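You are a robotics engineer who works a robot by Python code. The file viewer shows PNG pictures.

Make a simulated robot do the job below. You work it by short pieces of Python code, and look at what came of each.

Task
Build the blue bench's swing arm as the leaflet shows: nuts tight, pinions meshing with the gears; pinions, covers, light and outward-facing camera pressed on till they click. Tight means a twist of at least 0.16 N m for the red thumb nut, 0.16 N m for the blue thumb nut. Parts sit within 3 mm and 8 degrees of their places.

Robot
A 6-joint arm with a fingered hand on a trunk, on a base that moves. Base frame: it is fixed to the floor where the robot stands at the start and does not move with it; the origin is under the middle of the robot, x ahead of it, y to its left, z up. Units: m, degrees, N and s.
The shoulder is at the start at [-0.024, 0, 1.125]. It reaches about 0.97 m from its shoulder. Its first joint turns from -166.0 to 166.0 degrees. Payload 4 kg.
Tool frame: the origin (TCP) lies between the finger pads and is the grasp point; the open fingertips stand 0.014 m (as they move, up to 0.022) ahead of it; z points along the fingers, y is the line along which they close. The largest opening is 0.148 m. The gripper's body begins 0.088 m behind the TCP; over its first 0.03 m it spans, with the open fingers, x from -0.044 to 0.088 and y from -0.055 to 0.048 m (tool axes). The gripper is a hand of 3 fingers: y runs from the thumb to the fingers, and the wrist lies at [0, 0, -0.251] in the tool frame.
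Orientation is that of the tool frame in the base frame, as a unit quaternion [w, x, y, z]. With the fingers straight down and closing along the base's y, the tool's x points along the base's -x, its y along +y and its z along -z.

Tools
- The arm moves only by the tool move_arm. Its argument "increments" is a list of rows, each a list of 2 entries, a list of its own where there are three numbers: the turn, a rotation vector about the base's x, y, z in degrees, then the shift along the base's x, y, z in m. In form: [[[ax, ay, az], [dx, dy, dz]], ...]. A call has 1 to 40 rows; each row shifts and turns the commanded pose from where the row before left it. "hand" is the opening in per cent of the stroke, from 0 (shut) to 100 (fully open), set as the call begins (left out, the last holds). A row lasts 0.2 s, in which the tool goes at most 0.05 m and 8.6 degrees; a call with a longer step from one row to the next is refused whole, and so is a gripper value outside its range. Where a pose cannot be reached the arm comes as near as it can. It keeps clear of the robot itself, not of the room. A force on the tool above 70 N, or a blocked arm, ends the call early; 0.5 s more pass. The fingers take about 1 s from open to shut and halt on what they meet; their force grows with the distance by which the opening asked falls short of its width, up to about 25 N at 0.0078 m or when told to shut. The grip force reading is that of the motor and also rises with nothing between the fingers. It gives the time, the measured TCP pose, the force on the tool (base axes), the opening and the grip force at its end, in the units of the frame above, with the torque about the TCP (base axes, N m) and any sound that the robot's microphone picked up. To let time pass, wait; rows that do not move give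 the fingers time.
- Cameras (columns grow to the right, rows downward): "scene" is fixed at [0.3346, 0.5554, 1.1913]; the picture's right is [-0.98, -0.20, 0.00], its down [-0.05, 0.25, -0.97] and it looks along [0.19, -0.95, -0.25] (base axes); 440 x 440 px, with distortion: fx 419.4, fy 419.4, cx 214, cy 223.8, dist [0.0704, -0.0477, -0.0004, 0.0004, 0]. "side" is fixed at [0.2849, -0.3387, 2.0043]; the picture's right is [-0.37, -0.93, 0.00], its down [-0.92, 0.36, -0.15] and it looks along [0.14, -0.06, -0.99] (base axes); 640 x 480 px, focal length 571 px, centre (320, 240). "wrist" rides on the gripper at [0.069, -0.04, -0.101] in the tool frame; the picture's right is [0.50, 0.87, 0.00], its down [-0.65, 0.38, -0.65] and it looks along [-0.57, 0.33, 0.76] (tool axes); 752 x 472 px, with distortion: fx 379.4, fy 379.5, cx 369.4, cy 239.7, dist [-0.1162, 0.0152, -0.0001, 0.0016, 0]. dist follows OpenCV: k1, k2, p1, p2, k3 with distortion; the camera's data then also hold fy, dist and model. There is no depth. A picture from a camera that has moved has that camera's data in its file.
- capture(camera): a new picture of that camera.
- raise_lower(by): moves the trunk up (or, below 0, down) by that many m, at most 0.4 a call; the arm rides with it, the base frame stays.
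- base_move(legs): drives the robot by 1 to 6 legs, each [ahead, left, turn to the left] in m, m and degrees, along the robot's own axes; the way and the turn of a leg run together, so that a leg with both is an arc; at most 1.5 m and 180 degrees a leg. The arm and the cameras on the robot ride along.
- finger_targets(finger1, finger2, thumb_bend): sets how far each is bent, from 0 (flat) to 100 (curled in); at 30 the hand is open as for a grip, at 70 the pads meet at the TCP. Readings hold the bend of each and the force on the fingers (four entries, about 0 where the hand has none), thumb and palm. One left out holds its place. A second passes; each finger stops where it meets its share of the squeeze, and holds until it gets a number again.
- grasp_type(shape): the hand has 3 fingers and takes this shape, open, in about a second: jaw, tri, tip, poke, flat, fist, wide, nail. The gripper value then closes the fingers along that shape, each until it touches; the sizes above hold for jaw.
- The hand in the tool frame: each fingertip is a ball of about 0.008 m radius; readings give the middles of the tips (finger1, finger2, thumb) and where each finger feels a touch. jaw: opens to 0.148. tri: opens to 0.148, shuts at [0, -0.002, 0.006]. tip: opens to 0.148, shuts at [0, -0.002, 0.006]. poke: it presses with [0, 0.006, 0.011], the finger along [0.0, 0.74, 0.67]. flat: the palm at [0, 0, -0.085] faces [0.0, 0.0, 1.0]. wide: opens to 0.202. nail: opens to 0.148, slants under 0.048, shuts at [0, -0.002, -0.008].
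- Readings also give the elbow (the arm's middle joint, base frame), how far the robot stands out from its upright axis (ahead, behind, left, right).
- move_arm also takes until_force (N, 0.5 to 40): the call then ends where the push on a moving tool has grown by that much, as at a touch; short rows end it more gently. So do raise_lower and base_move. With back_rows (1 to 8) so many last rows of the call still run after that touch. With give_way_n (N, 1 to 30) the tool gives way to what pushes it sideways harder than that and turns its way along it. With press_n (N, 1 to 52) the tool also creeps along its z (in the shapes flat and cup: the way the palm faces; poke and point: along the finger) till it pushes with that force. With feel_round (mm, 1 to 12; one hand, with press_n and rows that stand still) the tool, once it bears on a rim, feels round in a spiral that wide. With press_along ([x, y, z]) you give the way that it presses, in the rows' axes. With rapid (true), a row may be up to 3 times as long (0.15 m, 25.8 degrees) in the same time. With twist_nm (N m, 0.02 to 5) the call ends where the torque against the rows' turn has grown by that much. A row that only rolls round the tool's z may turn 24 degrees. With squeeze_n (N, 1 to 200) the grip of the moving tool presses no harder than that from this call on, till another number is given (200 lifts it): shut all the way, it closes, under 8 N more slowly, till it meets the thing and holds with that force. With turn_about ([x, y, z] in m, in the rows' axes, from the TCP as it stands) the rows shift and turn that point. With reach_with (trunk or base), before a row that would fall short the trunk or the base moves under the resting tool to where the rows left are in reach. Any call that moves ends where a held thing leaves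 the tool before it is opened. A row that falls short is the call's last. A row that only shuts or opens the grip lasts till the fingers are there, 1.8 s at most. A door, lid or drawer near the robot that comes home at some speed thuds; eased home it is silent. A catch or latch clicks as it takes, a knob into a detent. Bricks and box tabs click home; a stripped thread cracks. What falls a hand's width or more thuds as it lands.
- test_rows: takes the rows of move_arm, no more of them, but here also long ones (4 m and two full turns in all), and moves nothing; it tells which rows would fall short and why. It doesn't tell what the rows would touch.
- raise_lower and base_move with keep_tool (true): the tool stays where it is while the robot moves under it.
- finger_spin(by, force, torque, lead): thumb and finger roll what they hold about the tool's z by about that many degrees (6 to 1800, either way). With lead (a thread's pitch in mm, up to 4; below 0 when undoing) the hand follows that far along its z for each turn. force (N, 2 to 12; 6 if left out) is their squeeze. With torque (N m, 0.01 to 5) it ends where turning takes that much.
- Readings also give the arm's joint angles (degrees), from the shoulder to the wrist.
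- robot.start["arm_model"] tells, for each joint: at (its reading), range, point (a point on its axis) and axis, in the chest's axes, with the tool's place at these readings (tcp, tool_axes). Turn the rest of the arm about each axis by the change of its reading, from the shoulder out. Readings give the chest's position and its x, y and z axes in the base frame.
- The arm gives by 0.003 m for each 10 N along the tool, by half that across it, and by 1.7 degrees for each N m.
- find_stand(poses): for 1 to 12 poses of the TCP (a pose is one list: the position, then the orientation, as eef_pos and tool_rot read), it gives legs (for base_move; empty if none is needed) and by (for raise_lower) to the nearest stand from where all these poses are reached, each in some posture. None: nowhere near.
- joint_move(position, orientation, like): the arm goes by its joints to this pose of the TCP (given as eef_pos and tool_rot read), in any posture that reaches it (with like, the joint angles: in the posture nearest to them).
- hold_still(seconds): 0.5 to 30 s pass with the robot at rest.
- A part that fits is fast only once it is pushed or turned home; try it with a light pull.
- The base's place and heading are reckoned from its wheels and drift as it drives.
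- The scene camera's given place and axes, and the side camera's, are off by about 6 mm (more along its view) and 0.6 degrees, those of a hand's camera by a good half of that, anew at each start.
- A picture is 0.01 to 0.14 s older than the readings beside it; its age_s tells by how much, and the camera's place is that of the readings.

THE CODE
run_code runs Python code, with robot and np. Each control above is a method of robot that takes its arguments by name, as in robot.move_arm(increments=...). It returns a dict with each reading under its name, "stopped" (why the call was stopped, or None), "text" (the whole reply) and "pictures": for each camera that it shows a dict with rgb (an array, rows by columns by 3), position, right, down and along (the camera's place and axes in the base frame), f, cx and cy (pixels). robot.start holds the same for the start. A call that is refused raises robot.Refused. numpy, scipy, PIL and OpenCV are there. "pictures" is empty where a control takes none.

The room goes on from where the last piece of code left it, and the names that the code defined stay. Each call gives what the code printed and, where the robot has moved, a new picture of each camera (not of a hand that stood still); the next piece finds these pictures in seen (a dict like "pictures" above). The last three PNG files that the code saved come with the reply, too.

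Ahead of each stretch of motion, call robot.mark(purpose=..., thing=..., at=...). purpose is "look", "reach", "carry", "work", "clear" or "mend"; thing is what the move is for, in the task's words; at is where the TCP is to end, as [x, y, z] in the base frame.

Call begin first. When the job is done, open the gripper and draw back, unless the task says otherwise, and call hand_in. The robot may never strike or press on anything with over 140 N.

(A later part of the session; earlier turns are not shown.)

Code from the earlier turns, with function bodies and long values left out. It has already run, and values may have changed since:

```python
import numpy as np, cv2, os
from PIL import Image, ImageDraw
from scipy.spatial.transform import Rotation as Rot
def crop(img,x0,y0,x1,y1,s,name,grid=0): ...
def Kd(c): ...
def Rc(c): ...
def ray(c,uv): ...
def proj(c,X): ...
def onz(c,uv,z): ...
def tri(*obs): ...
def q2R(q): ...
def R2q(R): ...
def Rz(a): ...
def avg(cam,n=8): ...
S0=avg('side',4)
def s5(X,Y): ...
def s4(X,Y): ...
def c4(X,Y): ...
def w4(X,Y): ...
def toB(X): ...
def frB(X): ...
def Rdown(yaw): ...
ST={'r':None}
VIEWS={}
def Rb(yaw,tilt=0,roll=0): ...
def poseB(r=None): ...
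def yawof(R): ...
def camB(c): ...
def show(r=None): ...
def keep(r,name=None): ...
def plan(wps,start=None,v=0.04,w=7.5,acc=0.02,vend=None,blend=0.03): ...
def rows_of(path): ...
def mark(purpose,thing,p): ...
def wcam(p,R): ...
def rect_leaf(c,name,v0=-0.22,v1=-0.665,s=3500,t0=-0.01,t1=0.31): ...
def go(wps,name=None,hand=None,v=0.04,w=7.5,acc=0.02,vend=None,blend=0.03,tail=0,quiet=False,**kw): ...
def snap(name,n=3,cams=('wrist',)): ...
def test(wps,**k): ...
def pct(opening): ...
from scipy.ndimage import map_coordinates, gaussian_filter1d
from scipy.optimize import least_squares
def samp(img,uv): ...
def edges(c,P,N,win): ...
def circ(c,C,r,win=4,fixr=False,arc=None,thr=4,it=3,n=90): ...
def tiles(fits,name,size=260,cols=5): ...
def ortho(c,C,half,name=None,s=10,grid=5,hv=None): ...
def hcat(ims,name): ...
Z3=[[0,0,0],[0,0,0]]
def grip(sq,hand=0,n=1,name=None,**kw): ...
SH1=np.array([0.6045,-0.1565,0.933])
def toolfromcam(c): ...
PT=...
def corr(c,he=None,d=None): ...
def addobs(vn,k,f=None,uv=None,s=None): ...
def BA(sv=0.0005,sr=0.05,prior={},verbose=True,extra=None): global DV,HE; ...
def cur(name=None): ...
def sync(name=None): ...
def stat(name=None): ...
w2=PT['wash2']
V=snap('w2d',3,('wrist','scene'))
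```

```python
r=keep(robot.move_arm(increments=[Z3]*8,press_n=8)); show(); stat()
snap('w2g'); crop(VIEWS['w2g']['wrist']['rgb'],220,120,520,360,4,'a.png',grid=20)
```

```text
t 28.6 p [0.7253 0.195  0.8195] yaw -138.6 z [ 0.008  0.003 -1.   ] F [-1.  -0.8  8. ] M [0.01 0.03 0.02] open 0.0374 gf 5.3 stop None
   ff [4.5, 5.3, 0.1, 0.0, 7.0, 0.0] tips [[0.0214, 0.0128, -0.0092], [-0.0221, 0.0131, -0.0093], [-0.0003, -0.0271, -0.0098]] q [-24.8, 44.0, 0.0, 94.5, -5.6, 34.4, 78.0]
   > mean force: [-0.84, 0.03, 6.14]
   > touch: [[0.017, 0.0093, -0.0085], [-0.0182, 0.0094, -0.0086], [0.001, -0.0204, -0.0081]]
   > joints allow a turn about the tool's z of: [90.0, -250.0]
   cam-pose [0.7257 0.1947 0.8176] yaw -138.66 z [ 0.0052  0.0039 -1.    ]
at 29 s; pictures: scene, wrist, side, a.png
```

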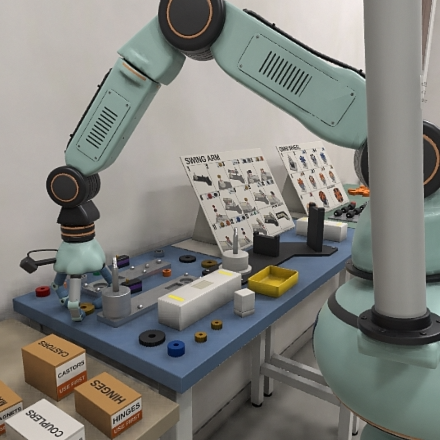

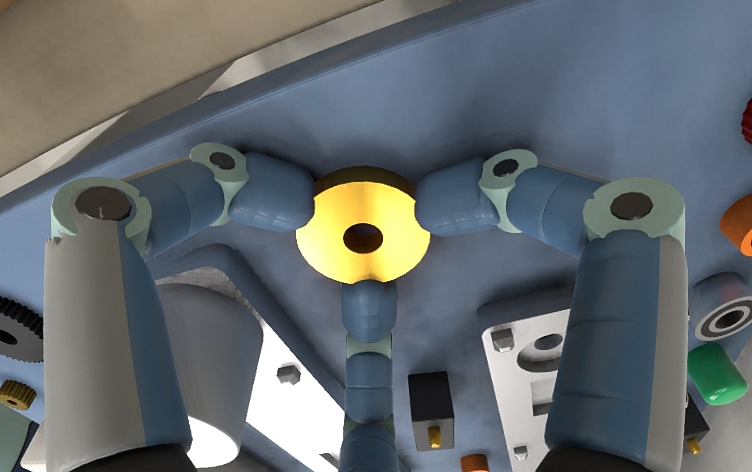

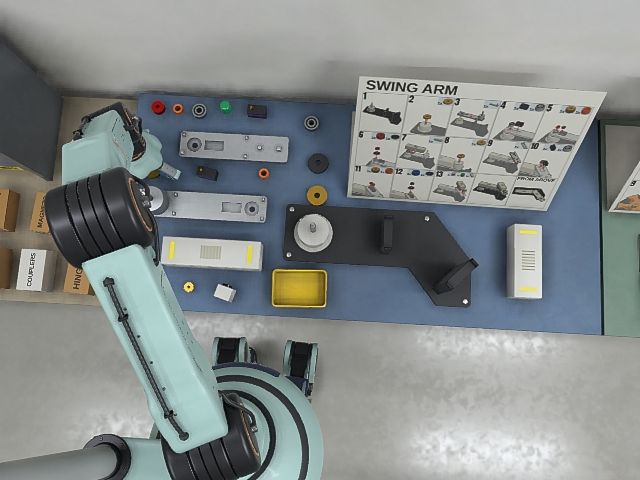

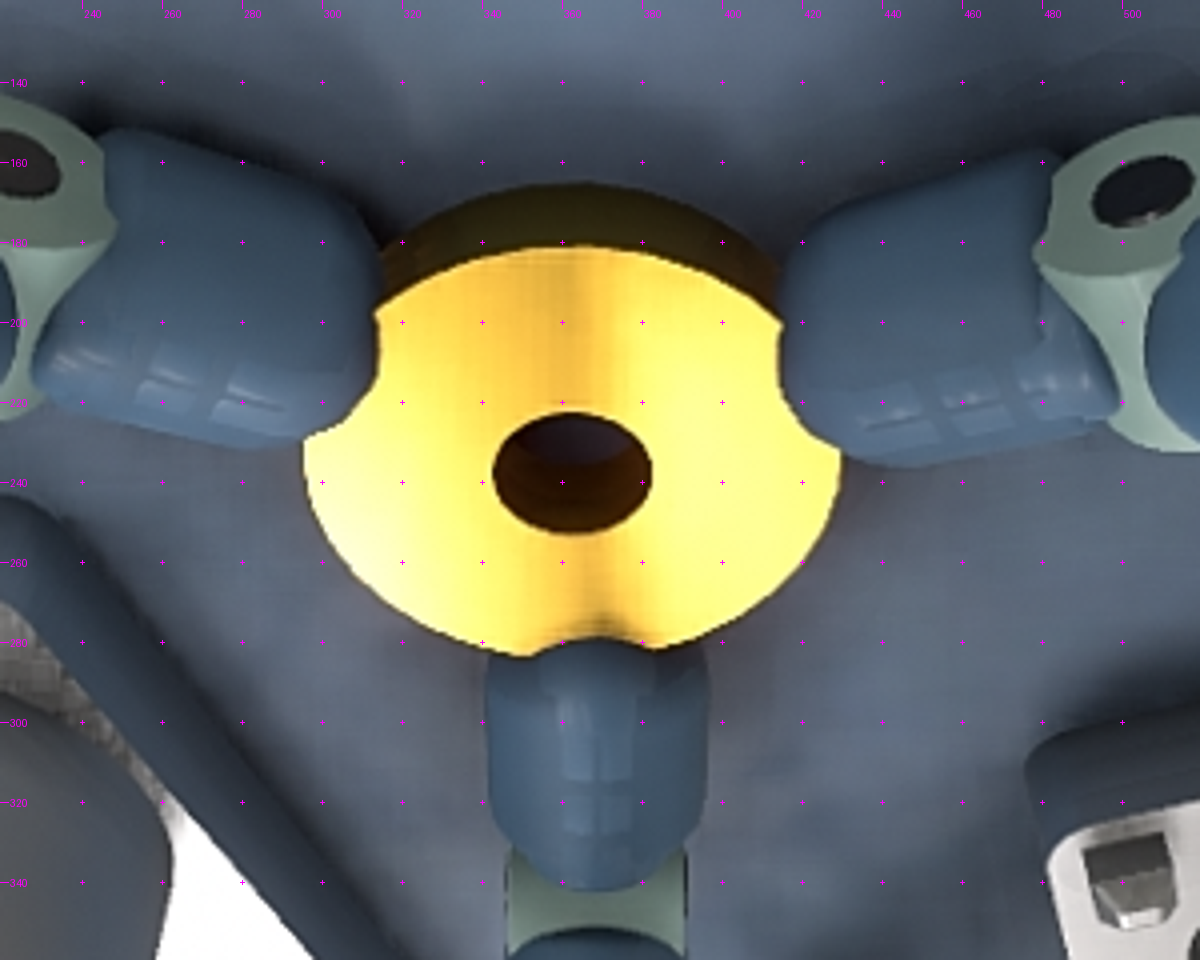

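```python
def held(name,r,guess=(367,230),zt=0.0,win=10,arc=None,fixr=False):
    "circle of radius r held level in the hand: centre in tool axes, depth from its size"
    c=corr(VIEWS[name]['wrist']); p,R=cur(name)
    C=onz(c,guess,p[2]-zt); f=circ(c,C,r,win=win,arc=arc,fixr=fixr)
    X=c['position']+(f['C']-c['position'])*r/f['r']
    t=R.T@(X-p); print('   held',name,'uv',f['uv'].round(2),'q %.2f rms %.2f'%(f['q'],f['rms']),'bench',X,'tool mm',(t*1000).round(2)); return X,t,f
held('w2g',0.021,(362,238),-0.009)
p,R=sync(); mark('carry','brass washer',[SH1[0],SH1[1],0.868])
r=go([(p+[0,0,0.024],Rb(-139))],'w2l',v=0.008,acc=0.008,vend=0.008); stat()
held('w2l',0.021,(362,238),-0.009)
import time; time.sleep(1.5)
snap('w2l2'); X,t,f=held('w2l2',0.021,(362,238),-0.009)
crop(VIEWS['w2l2']['wrist']['rgb'],220,120,520,360,4,'a.png',grid=20)
```

```text
held w2g uv [362.66 238.62] q 0.72 rms 0.18 bench [0.7248 0.1969 0.827 ] tool mm [ 0.92 -2.29 -9.4 ]
t 29.8 p [0.7241 0.1945 0.8394] yaw -139.1 z [-0.001 -0.003 -1.   ] F [ 0.9  0.1 -1. ] M [ 0.05 -0.01 -0.04] open 0.0358 gf 4.9 stop None
   ff [3.3, 3.4, 0.0, 0.1, 4.0, 0.1] tips [[0.0212, 0.0131, -0.0078], [-0.0224, 0.0144, -0.0095], [0.0001, -0.0266, -0.0082]] q [-25.0, 41.8, 0.0, 94.5, -5.5, 37.1, 78.4]
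   > touch: [[0.0174, 0.0089, -0.0062], [-0.018, 0.0092, -0.0093], [-0.0002, -0.0219, -0.0082]]
   > joints allow a turn about the tool's z of: [90.0, -250.0]
   read-cmd mm [-1.6 -0.1 -2.2]
   cam-pose [0.7253 0.1943 0.8392] yaw -139.21 z [-0.0014 -0.0043 -1.    ]
   held w2l uv [362.56 234.27] q 0.39 rms 0.35 bench [0.7249 0.198  0.848 ] tool mm [ 2.07 -2.98 -8.88]
   held w2l2 uv [362.51 234.64] q 0.37 rms 0.32 bench [0.7247 0.1975 0.8475] tool mm [ 1.58 -2.72 -8.4 ]
at 30 s; pictures: scene, wrist, side, a.png
```

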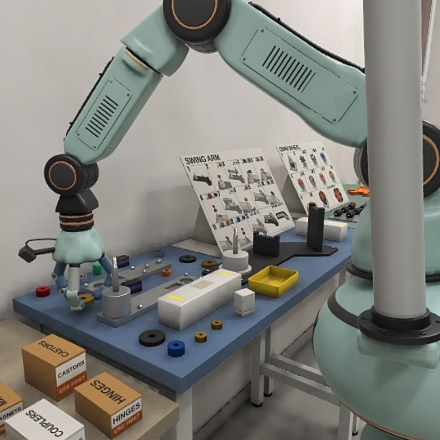

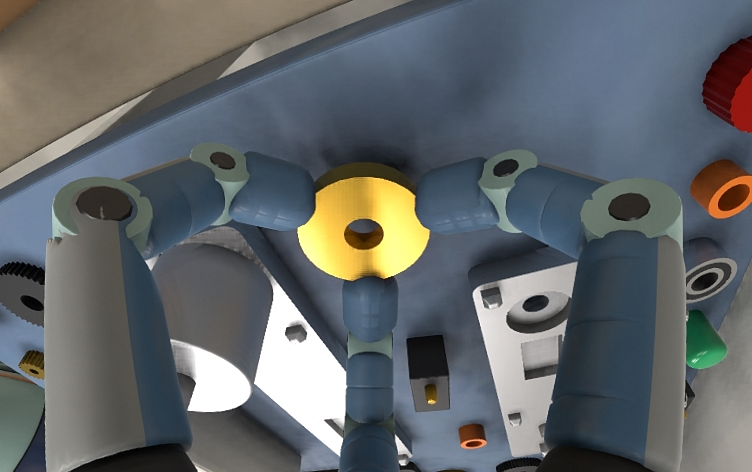

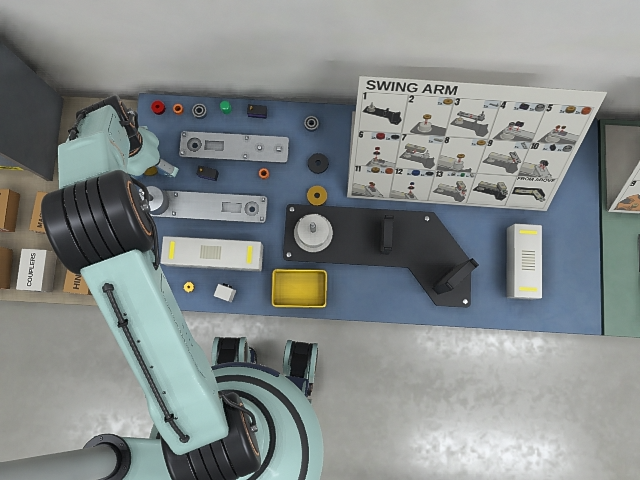

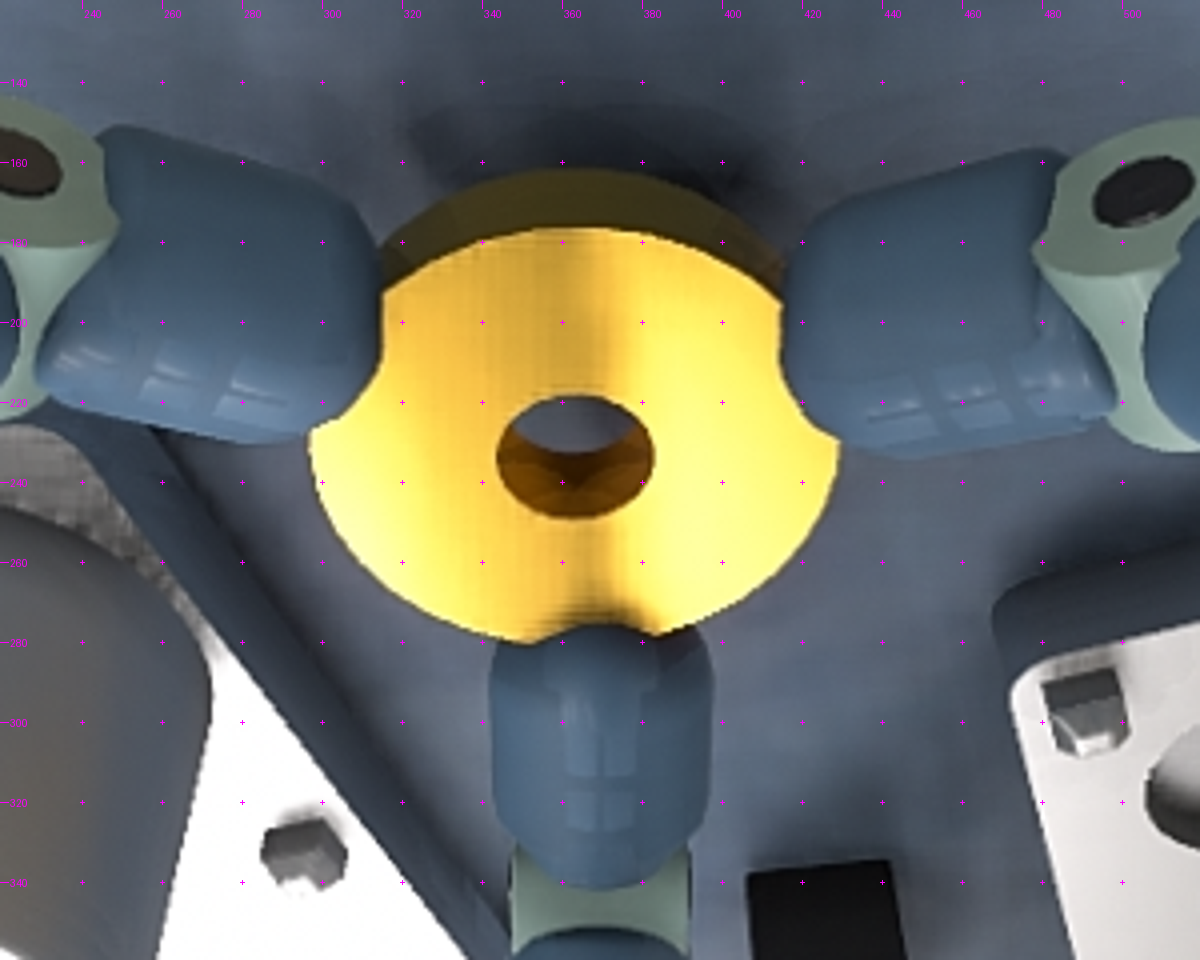

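```python
lib6=r'''
def edgesP(c,P,T,win):
    "edge search across the projected tangent T"
    uv=proj(c,P); t=proj(c,P+1e-4*T)-uv; t/=np.linalg.norm(t,axis=1,keepdims=True); n=np.c_[-t[:,1],t[:,0]]
    s=np.arange(-win-1,win+1.01,0.2)
    G=samp(c['rgb'],uv[:,None,:]+s[None,:,None]*n[:,None,:])
    g=np.linalg.norm(gaussian_filter1d(G,2.5,axis=1,order=1),axis=2)/0.2
    g[:,:5]=0;g[:,-5:]=0
    k=(g*np.exp(-0.5*(s/(win*1.2))**2)).argmax(1); i=np.arange(len(k))
    for _ in range(6):
        k=np.where(g[i,np.minimum(k+1,len(s)-1)]>g[i,k],k+1,np.where(g[i,np.maximum(k-1,0)]>g[i,k],k-1,k))
    a,b,d=g[i,k-1],g[i,k],g[i,np.minimum(k+1,len(s)-1)]
    o=np.clip(0.5*(a-d)/np.minimum(a-2*b+d,-1e-6),-1,1)
    H,W=c['rgb'].shape[:2]; e=uv+(s[k]+0.2*o)[:,None]*n
    ok=(k>5)&(k<len(s)-6)&(e[:,0]>1)&(e[:,0]<W-2)&(e[:,1]>1)&(e[:,1]<H-2)
    return e,n,b*ok
def mcirc(r,z=0,c=(0,0),n=72,arc=(0,360)):
    a=np.radians(np.linspace(arc[0],arc[1],n,endpoint=False))
    return np.c_[c[0]+r*np.cos(a),c[1]+r*np.sin(a),np.full(n,z)],np.c_[-np.sin(a),np.cos(a),0*a]
def mline(a,b,n=20):
    a=np.array(a,float);b=np.array(b,float);t=np.linspace(0.04,0.96,n)[:,None]
    return a+t*(b-a),np.tile((b-a)/np.linalg.norm(b-a),(n,1))
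def mrect(x0,x1,y0,y1,z,n=20):
    q=[(x0,y0,z),(x1,y0,z),(x1,y1,z),(x0,y1,z)]
    return mjoin([mline(q[i],q[(i+1)%4],n) for i in range(4)])
def mjoin(L): return np.vstack([a for a,b in L]),np.vstack([b for a,b in L])
def fitm(c,M,p,R=None,free='xyz',wins=(5,3,1.5,1.5),thr=4,sig=None,draw=None,scale=4):
    "rigid edge fit; free: letters of x y z (shift) a b c (turn about u, v, z)"
    R=np.eye(3) if R is None else R; p=np.array(p,float); P,T=M; idx=['xyzabc'.index(ch) for ch in free]
    x=np.zeros(6)
    def pose(x): return p+x[:3],Rot.from_rotvec(x[3:]).as_matrix()@R
    for win in wins:
        pp,RR=pose(x); e,n,g=edgesP(c,P@RR.T+pp,T@RR.T,win); ok=g>thr
        def f(y):
            z=x.copy(); z[idx]=y; pp,RR=pose(z); r=((proj(c,P[ok]@RR.T+pp)-e[ok])*n[ok]).sum(1)
            return r if sig is None else np.r_[r,0.3*y/np.array(sig)]
        for sc in (max(0.4,win/3),0.35):
            s=least_squares(f,x[idx],loss='cauchy',f_scale=sc,x_scale=[1e-3 if i<3 else 2e-2 for i in idx]); x[idx]=s.x
    res=f(s.x)[:ok.sum()]; inl=np.abs(res)<0.7; pp,RR=pose(x)
    out=dict(p=pp,R=RR,q=inl.sum()/len(P),rms=float(np.sqrt((res[inl]**2).mean())),uv=proj(c,pp))
    if draw: out['im']=overlay(c,P@RR.T+pp,draw if isinstance(draw,str) else None,scale)
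    return out
def overlay(c,X,name=None,s=4,m=25):
    uv=proj(c,X); H,W=c['rgb'].shape[:2]
    x0,y0=np.maximum(uv.min(0)-m,0).astype(int); x1,y1=np.minimum(uv.max(0)+m,[W,H]).astype(int)
    im=crop(c['rgb'],x0,y0,x1,y1,s,None); d=ImageDraw.Draw(im)
    for x,y in uv:
        a,b=(x-x0+.5)*s,(y-y0+.5)*s; d.rectangle([a-.6,b-.6,a+.6,b+.6],fill=(0,255,0))
    if name: im.save(name)
    return im
def wc(name): return corr(VIEWS[name]['wrist'])
def rep(lab,f,name=None):
    s='   %s p %s yaw %.2f n %s q %.2f rms %.2f'%(lab,f['p'],np.degrees(np.arctan2(f['R'][1,0],f['R'][0,0])),f['R'][:,2].round(3),f['q'],f['rms'])
    if name:
        p,R=cur(name); s+=' tool mm %s'%((R.T@(f['p']-p))*1000).round(2)
    print(s)
'''
open('lib6.py','w').write(lib6); exec(lib6)
c=wc('w1d'); f=circ(c,PT['wash1'],0.021); h=circ(c,f['C'],0.0064,win=2); print('hole r',h['r']*0.021/f['r'],h['q'])
MW=mjoin([mcirc(0.021),mcirc(h['r']*0.021/f['r'],n=36)])
fa=fitm(wc('w2l2'),MW,X,free='xyzab',draw='a.png'); rep('a',fa,'w2l2')
r=keep(robot.hold_still(seconds=2)); show(); snap('w2l3')
fb=fitm(wc('w2l3'),MW,X,free='xyzab'); rep('b',fb,'w2l3'); print(fa['uv'],fb['uv'])
```

```text
hole r 0.006326027141277283 1.0
   a p [0.7247 0.1966 0.8464] yaw -0.02 n [0.033 0.025 0.999] q 0.84 rms 0.16 tool mm [ 0.97 -2.06 -7.24]
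t 31.8 p [0.7242 0.1947 0.8392] yaw -139.1 z [-0.001 -0.003 -1.   ] F [-0.7  0.  -0.9] M [ 0.   -0.01 -0.04] open 0.036 gf 5.0 stop None
   ff [4.0, 3.8, 0.1, 0.0, 3.8, 0.0] tips [[0.0202, 0.0138, -0.008], [-0.0224, 0.0144, -0.0095], [0.0001, -0.0266, -0.0082]] q [-25.0, 41.8, 0.0, 94.4, -5.5, 37.2, 78.4]
   > mean force: [-0.1, -0.04, -1.08]
   > touch: [[0.0161, 0.0102, -0.0086], [-0.0178, 0.009, -0.0091], [-0.0002, -0.0212, -0.0077]]
   b p [0.7248 0.1965 0.8465] yaw -0.01 n [0.014 0.016 1.   ] q 0.83 rms 0.18 tool mm [ 0.84 -2.   -7.57]
[363.4208 234.3545] [363.3835 235.3686]
at 32 s; pictures: scene, wrist, side, a.png
```

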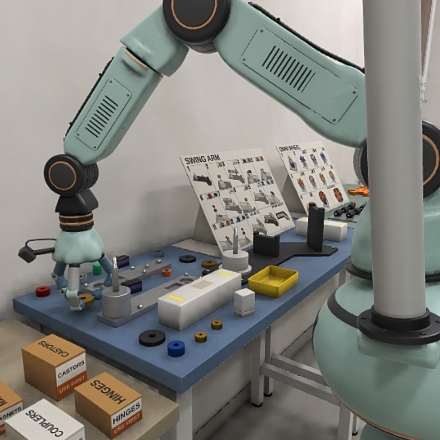

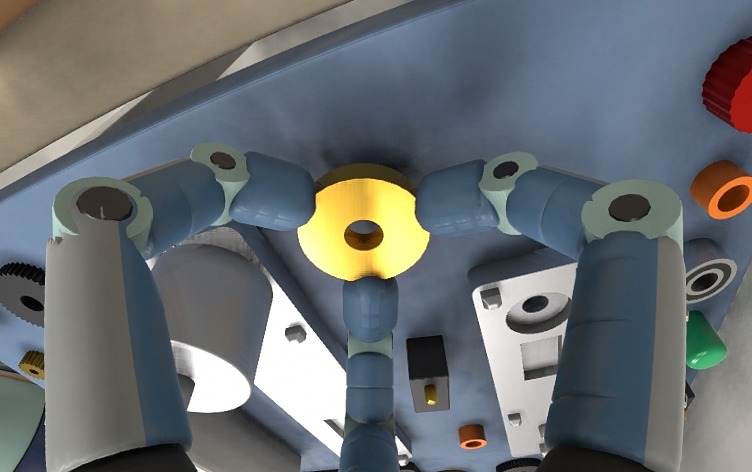

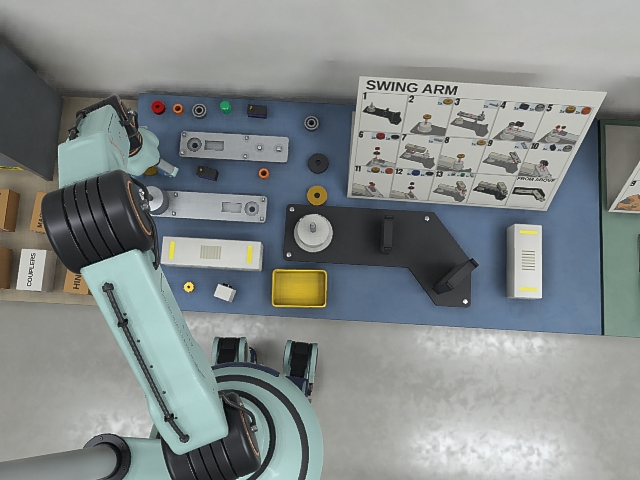

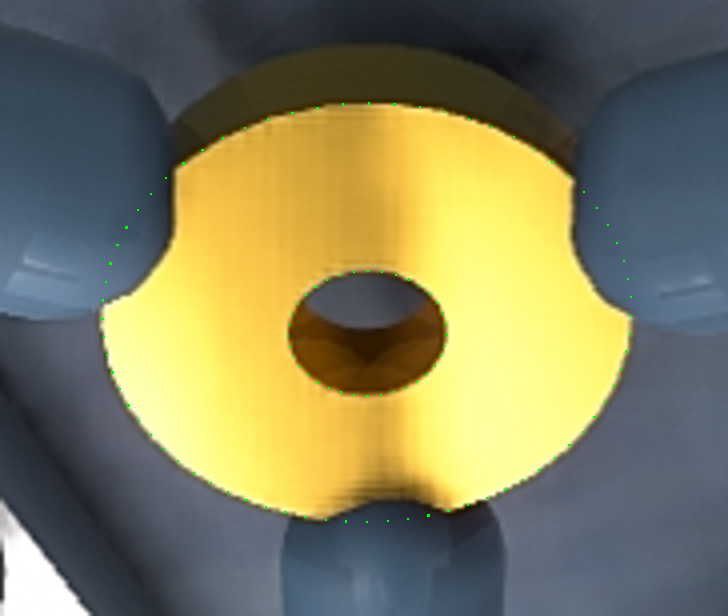

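```python
SH1=np.array([0.6057,-0.1557,0.933])
p,R=sync(); t=R.T@(fb['p']-p); Rt=Rb(-139)
tg=np.array([SH1[0],SH1[1],0.947])-(Rt@t)*[1,1,0]
mark('carry','brass washer',[tg[0],tg[1],0.868])
r=go([([p[0]+0.003,p[1],0.885],Rt),([0.72,0.07,0.955],Rt),([tg[0],tg[1],0.965],Rt),(tg,Rt)],'w2h',v=0.032,acc=0.008,vend=0.005); stat()
c=wc('w2h'); p,R=cur('w2h')
fw=fitm(c,MW,p+R@t,free='xyzab',draw=True); rep('washer',fw,'w2h')
MH=mcirc(0.0317)
fh=fitm(c,MH,PT['hub1'],free='xyz',wins=(6,3,1.5,1.5),draw=True); rep('hub',fh)
hcat([fw['im'],fh['im']],'a.png')
```

```text
t 35.9 p [ 0.6051 -0.1568  0.9497] yaw -138.9 z [-0.004  0.002 -1.   ] F [-0.  -0.2 -0.5] M [-0.03 -0.05 -0.01] open 0.0359 gf 4.8 stop None
   ff [3.2, 3.5, 0.0, 0.1, 3.8, 0.1] tips [[0.0209, 0.0137, -0.0083], [-0.0207, 0.0139, -0.0088], [-0.0002, -0.0263, -0.0083]] q [18.8, 13.2, 0.0, 125.2, 4.4, 34.9, 26.7]
   > touch: [[0.0161, 0.0097, -0.0086], [-0.0177, 0.0098, -0.0078], [0.0003, -0.0198, -0.0075]]
   > joints allow a turn about the tool's z of: [140.0, -200.0]
   read-cmd mm [-1.3  1.   2.7]
   cam-pose [ 0.6058 -0.1562  0.9485] yaw -138.78 z [-0.0048  0.0038 -1.    ]
   washer p [ 0.6054 -0.1541  0.9559] yaw -0.00 n [0.021 0.007 1.   ] q 0.81 rms 0.19 tool mm [ 1.06 -1.87 -7.4 ]
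   hub p [ 0.6074 -0.1545  0.8674] yaw 0.00 n [0. 0. 1.] q 0.62 rms 0.24
at 36 s; pictures: scene, wrist, side, a.png
```

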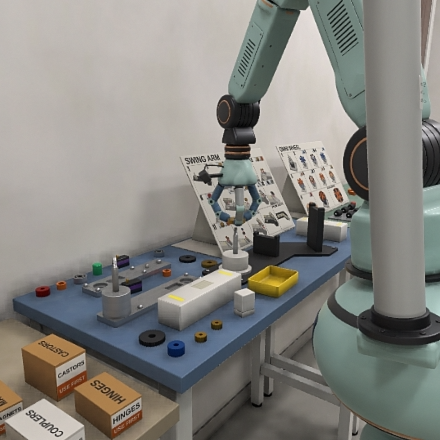

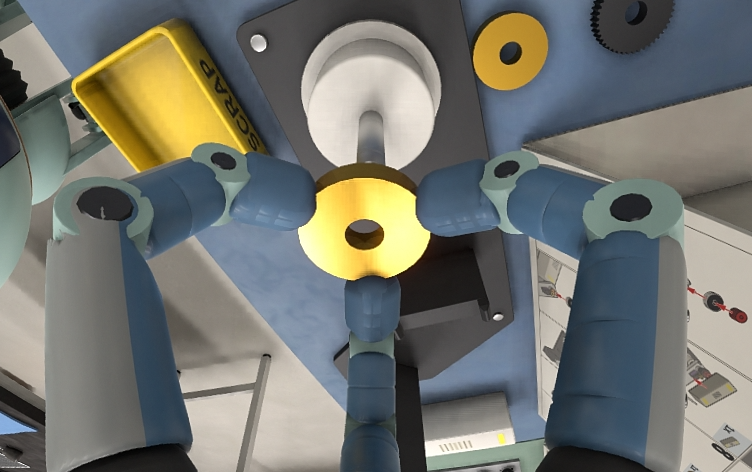

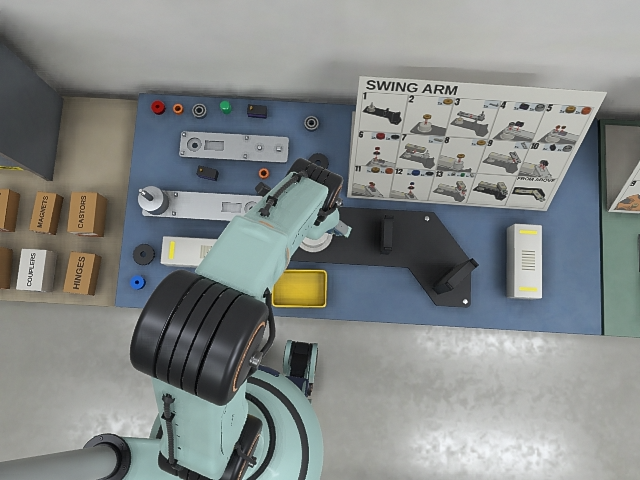

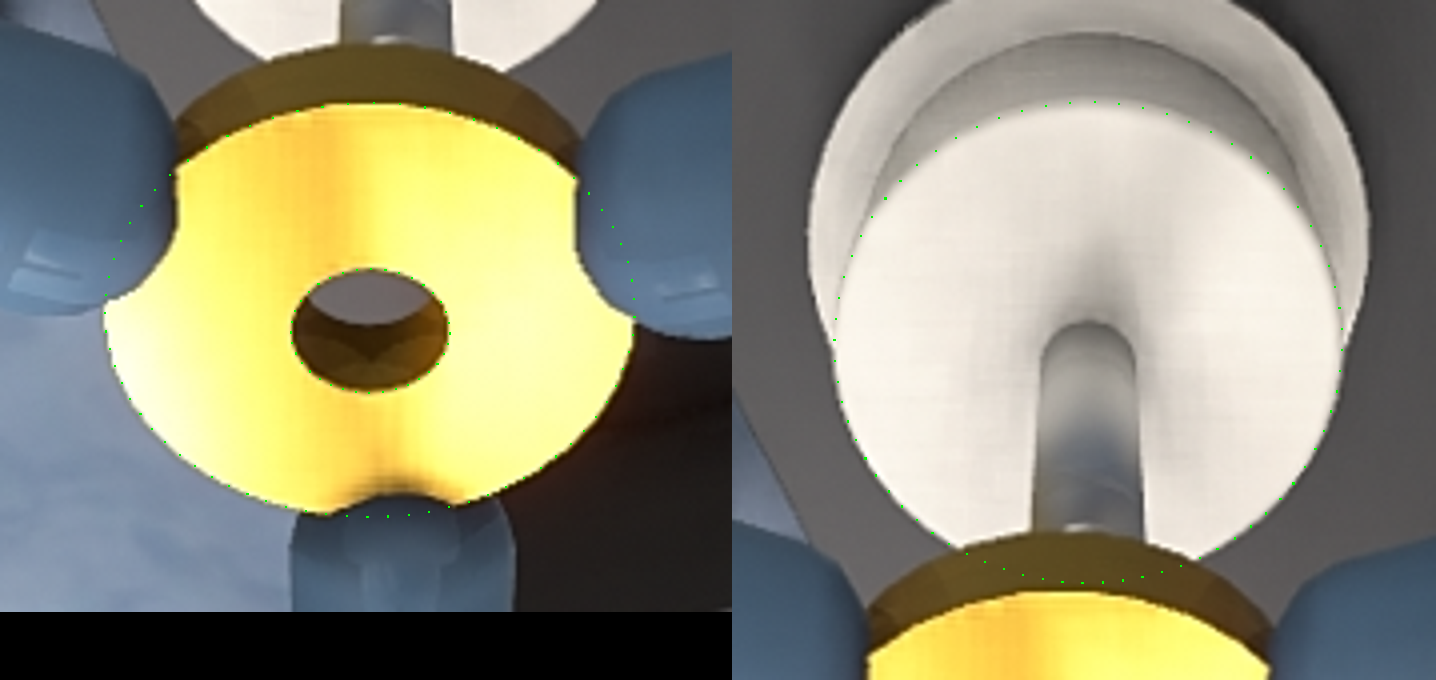

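```python
d=(fh['p']-fw['p'])*[1,1,0]
p=ST['cmd'][0]
r=go([(p+d+[0,0,-0.008],None),(p+d+[0,0,-0.028],None)],'w2i',v=0.008,acc=0.006,vend=0.004,blend=0.003,until_force=4); stat()
c=wc('w2i'); p,R=cur('w2i')
fw=fitm(c,MW,p+R@t,free='xyzab',draw=True); rep('washer',fw,'w2i')
fh=fitm(c,MH,fh['p'],free='xyz',wins=(4,3,1.5,1.5),draw=True); rep('hub',fh)
hcat([fw['im'],fh['im']],'a.png')
```

```text
t 37.6 p [ 0.6065 -0.1566  0.9198] yaw -138.9 z [-0.004  0.002 -1.   ] F [ 0.7  0.1 -1. ] M [-0.01  0.    0.02] open 0.0359 gf 4.9 stop None
   ff [3.2, 3.4, 0.1, 0.0, 3.8, 0.0] tips [[0.0209, 0.0137, -0.0083], [-0.0207, 0.0139, -0.0088], [-0.0002, -0.0263, -0.0083]] q [18.6, 17.2, 0.0, 125.6, 4.9, 30.3, 26.3]
   > touch: [[0.0157, 0.0094, -0.0078], [-0.0175, 0.0103, -0.0079], [0.0, -0.0195, -0.0085]]
   > joints allow a turn about the tool's z of: [140.0, -200.0]
   read-cmd mm [-2.   1.5  0.8]
   cam-pose [ 0.6076 -0.158   0.918 ] yaw -138.83 z [-0.0044  0.0013 -1.    ]
   washer p [ 0.6072 -0.1559  0.9254] yaw -0.01 n [0.021 0.012 1.   ] q 0.72 rms 0.17 tool mm [ 1.04 -1.87 -7.38]
   hub p [ 0.6075 -0.155   0.8668] yaw 0.00 n [0. 0. 1.] q 0.47 rms 0.28
at 38 s; pictures: scene, wrist, side, a.png
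```

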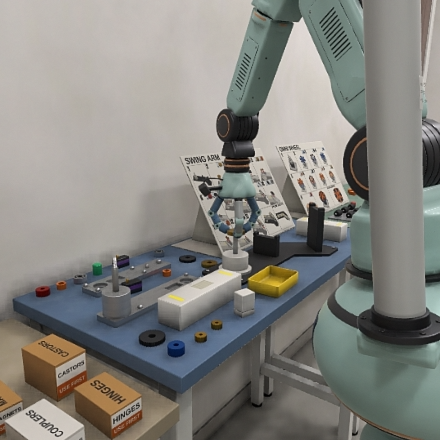

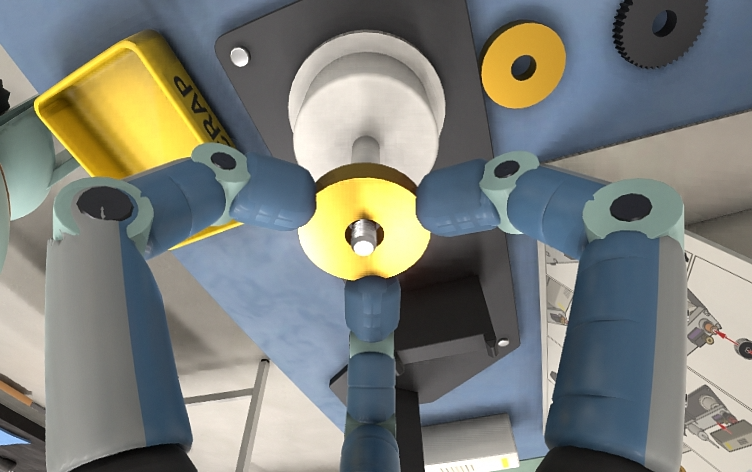

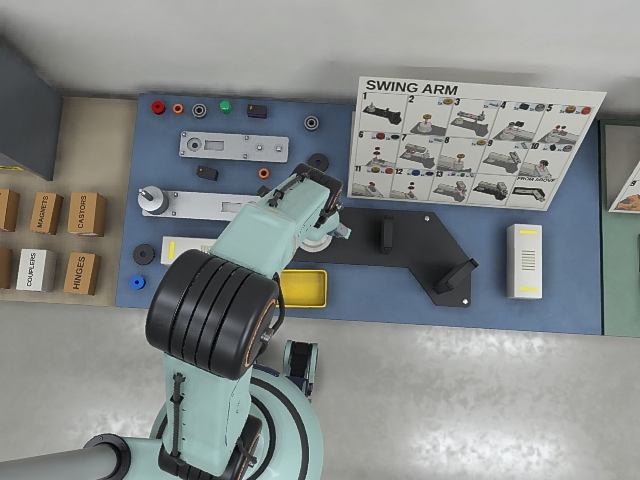

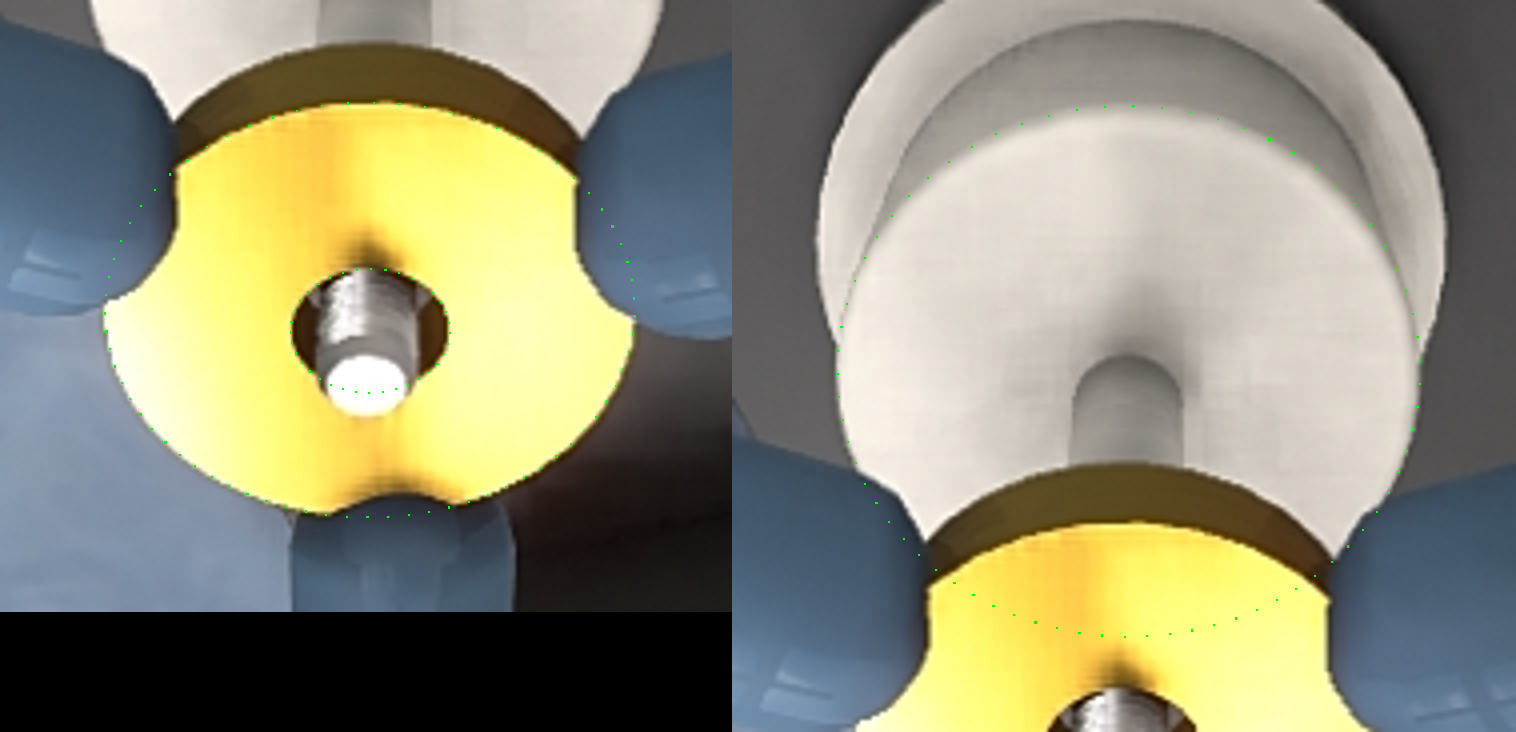

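```python
d=(fh['p']-fw['p'])*[1,1,0]
p=ST['cmd'][0]
r=go([(p+d+[0,0,-0.002],None),(p+d+[0,0,-0.051],None)],'w2s',v=0.005,acc=0.003,vend=0.001,blend=0.001,until_force=4); stat()
c=wc('w2s'); p,R=cur('w2s')
fw=fitm(c,MW,p+R@t,free='xyzab',draw='a.png'); rep('washer',fw,'w2s')
```

```text
t 41.0 p [ 0.6078 -0.158   0.8702] yaw -138.9 z [-0.004  0.002 -1.   ] F [-1.4  1.1  1.3] M [-0.04  0.01  0.  ] open 0.0359 gf 4.8 stop stopped in row 13: the force on the tool changed by as much as was asked; the commanded pose now lies on the row's line, as far along as the tool got
   ff [3.3, 3.5, 0.1, 0.1, 5.6, 0.1] tips [[0.0198, 0.0136, -0.0085], [-0.022, 0.0141, -0.0092], [-0.0002, -0.0263, -0.0083]] q [18.2, 24.1, 0.0, 126.0, 6.1, 23.0, 25.2]
   > touch: [[0.0158, 0.0097, -0.0084], [-0.018, 0.0097, -0.0084], [-0.0001, -0.0209, -0.0084]]
   > joints allow a turn about the tool's z of: [150.0, -190.0]
   > stopped in row 13: the force on the tool changed by as much as was asked; the commanded pose now lies on the row's line, as far along as the tool got
   read-cmd mm [0. 0. 0.]
   cam-pose [ 0.6082 -0.1576  0.8696] yaw -138.85 z [-0.003   0.0021 -1.    ]
   washer p [ 0.6074 -0.1555  0.8776] yaw -0.00 n [-0.003 -0.     1.   ] q 0.59 rms 0.23 tool mm [ 0.78 -2.17 -7.98]
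at 41 s; pictures: scene, wrist, side, a.png
```

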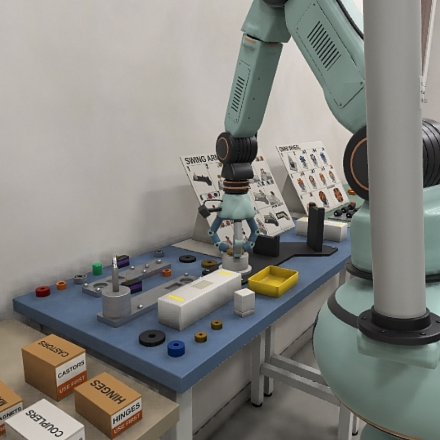

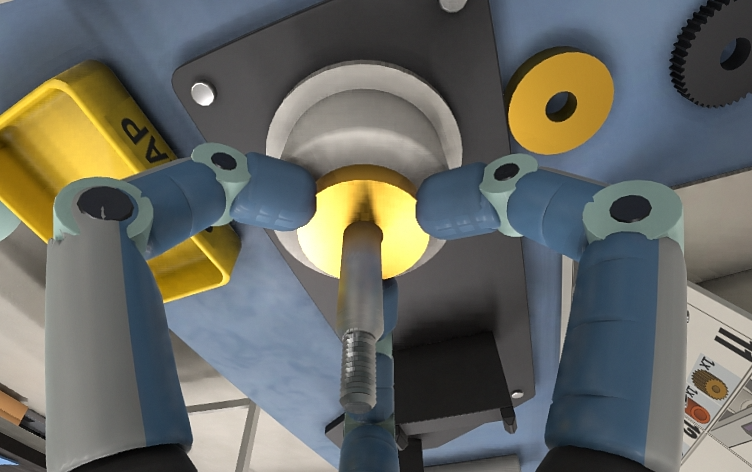

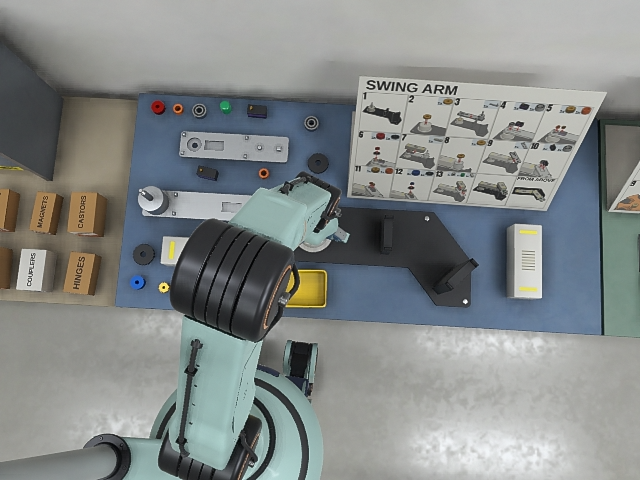

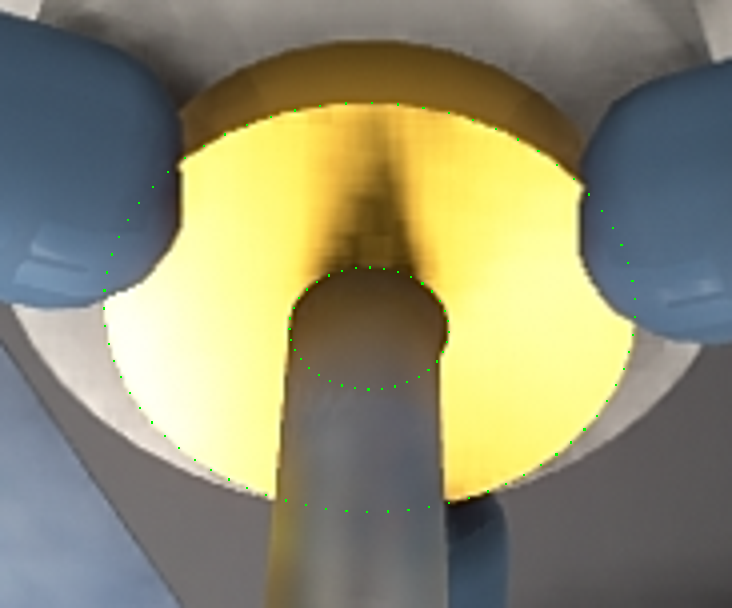

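```python
PT['hub1']=np.array([0.6070,-0.1553,0.8675])
ortho(wc('w1h'),[0.648,-0.02,0.8325],0.04,'a.png',s=10,hv=0.07)
ortho(wc('nail'),[0.786,0.03,0.8325],0.04,'b.png',s=6,hv=0.125,grid=10)
ortho(camB(S0),[0.643,0.06,0.8325],0.05,'c.png',s=5,hv=0.16,grid=10)
```

```text
at 41 s; pictures: a.png, b.png, c.png
```

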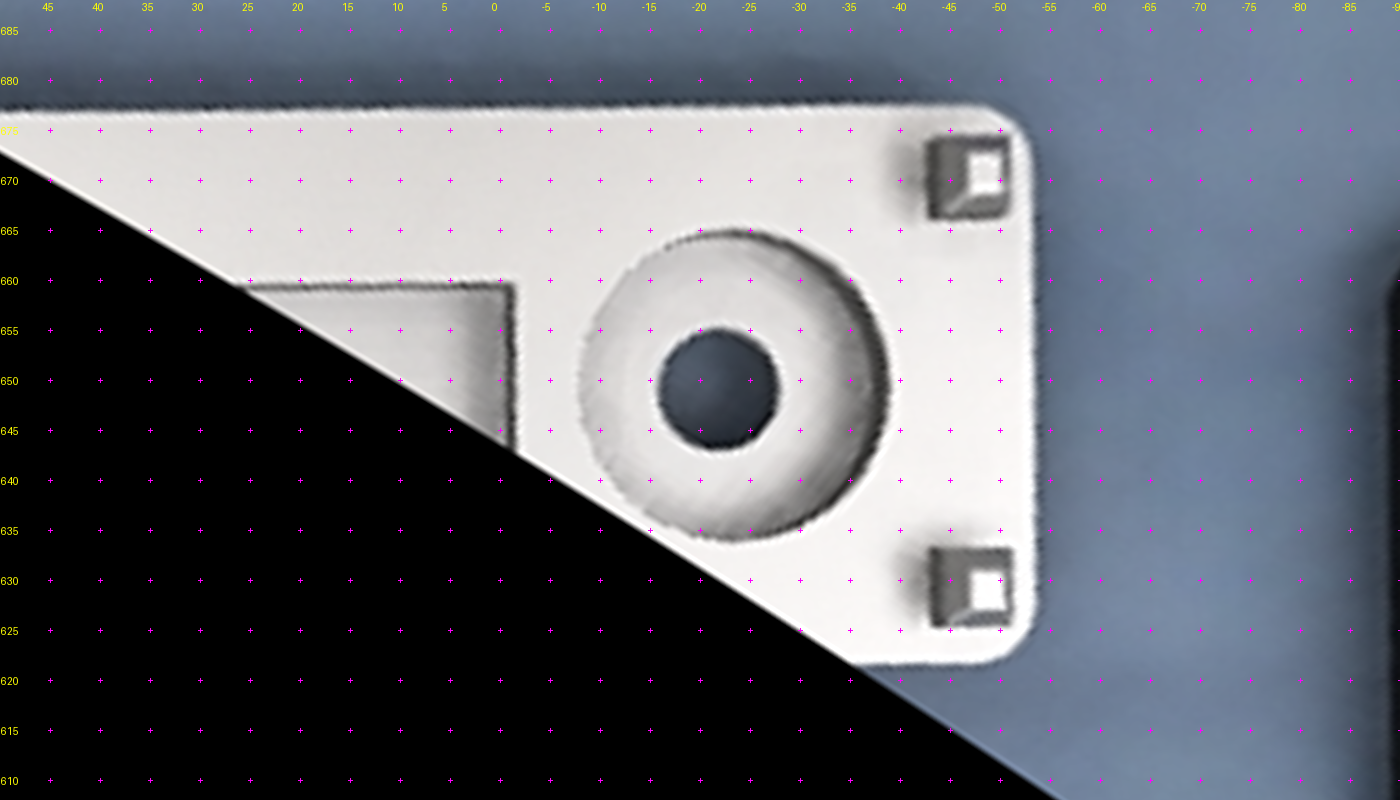

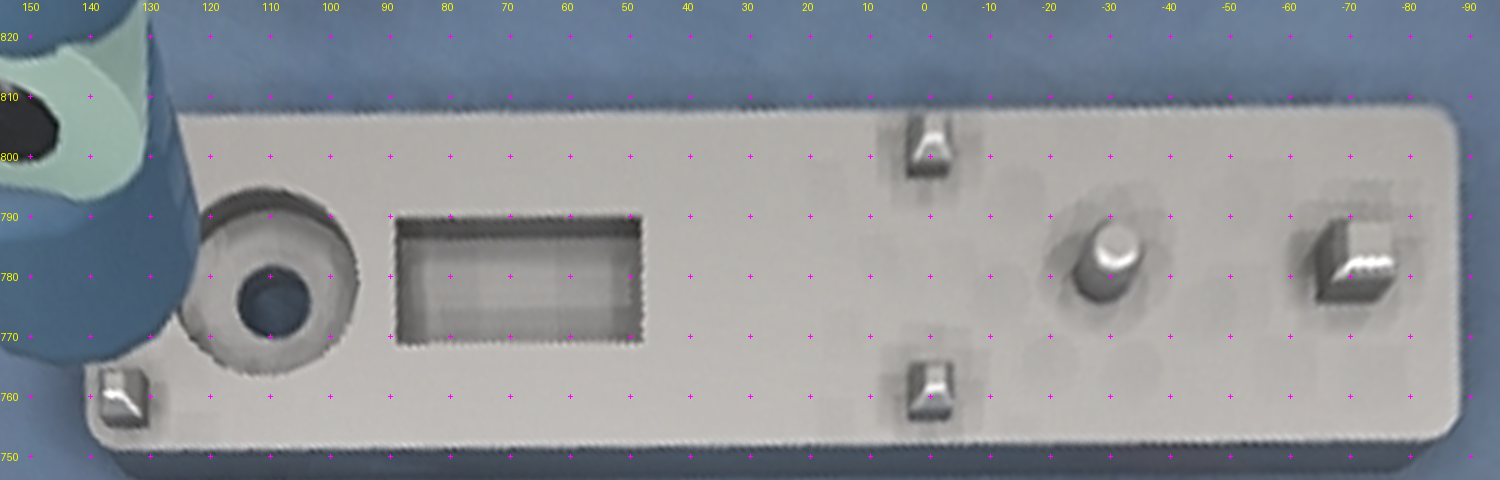

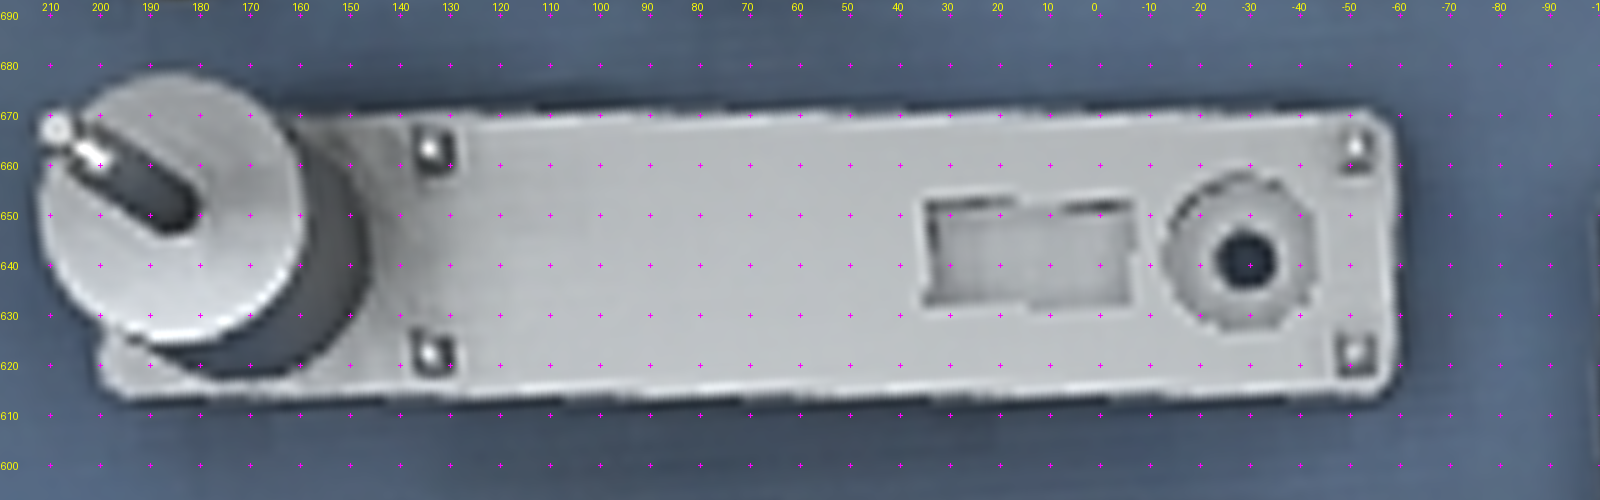

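```python
def bright(c,g=2.2):
    d=dict(c); d['rgb']=np.clip(255*(c['rgb']/255.)**(1/g)*1.3,0,255).astype(np.uint8); return d
crop(bright(wc('s1'))['rgb'],110,110,270,260,6,'a.png',grid=10)
hcat([crop(bright(wc('w2s'))['rgb'],370,310,550,472,4,None,grid=10),crop(bright(wc('w2h'))['rgb'],370,240,530,400,4,None,grid=10)],'b.png')
crop(bright(wc('b0'))['rgb'],235,30,415,240,5,'c.png',grid=10)
```

```text
at 41 s; pictures: a.png, b.png, c.png
```

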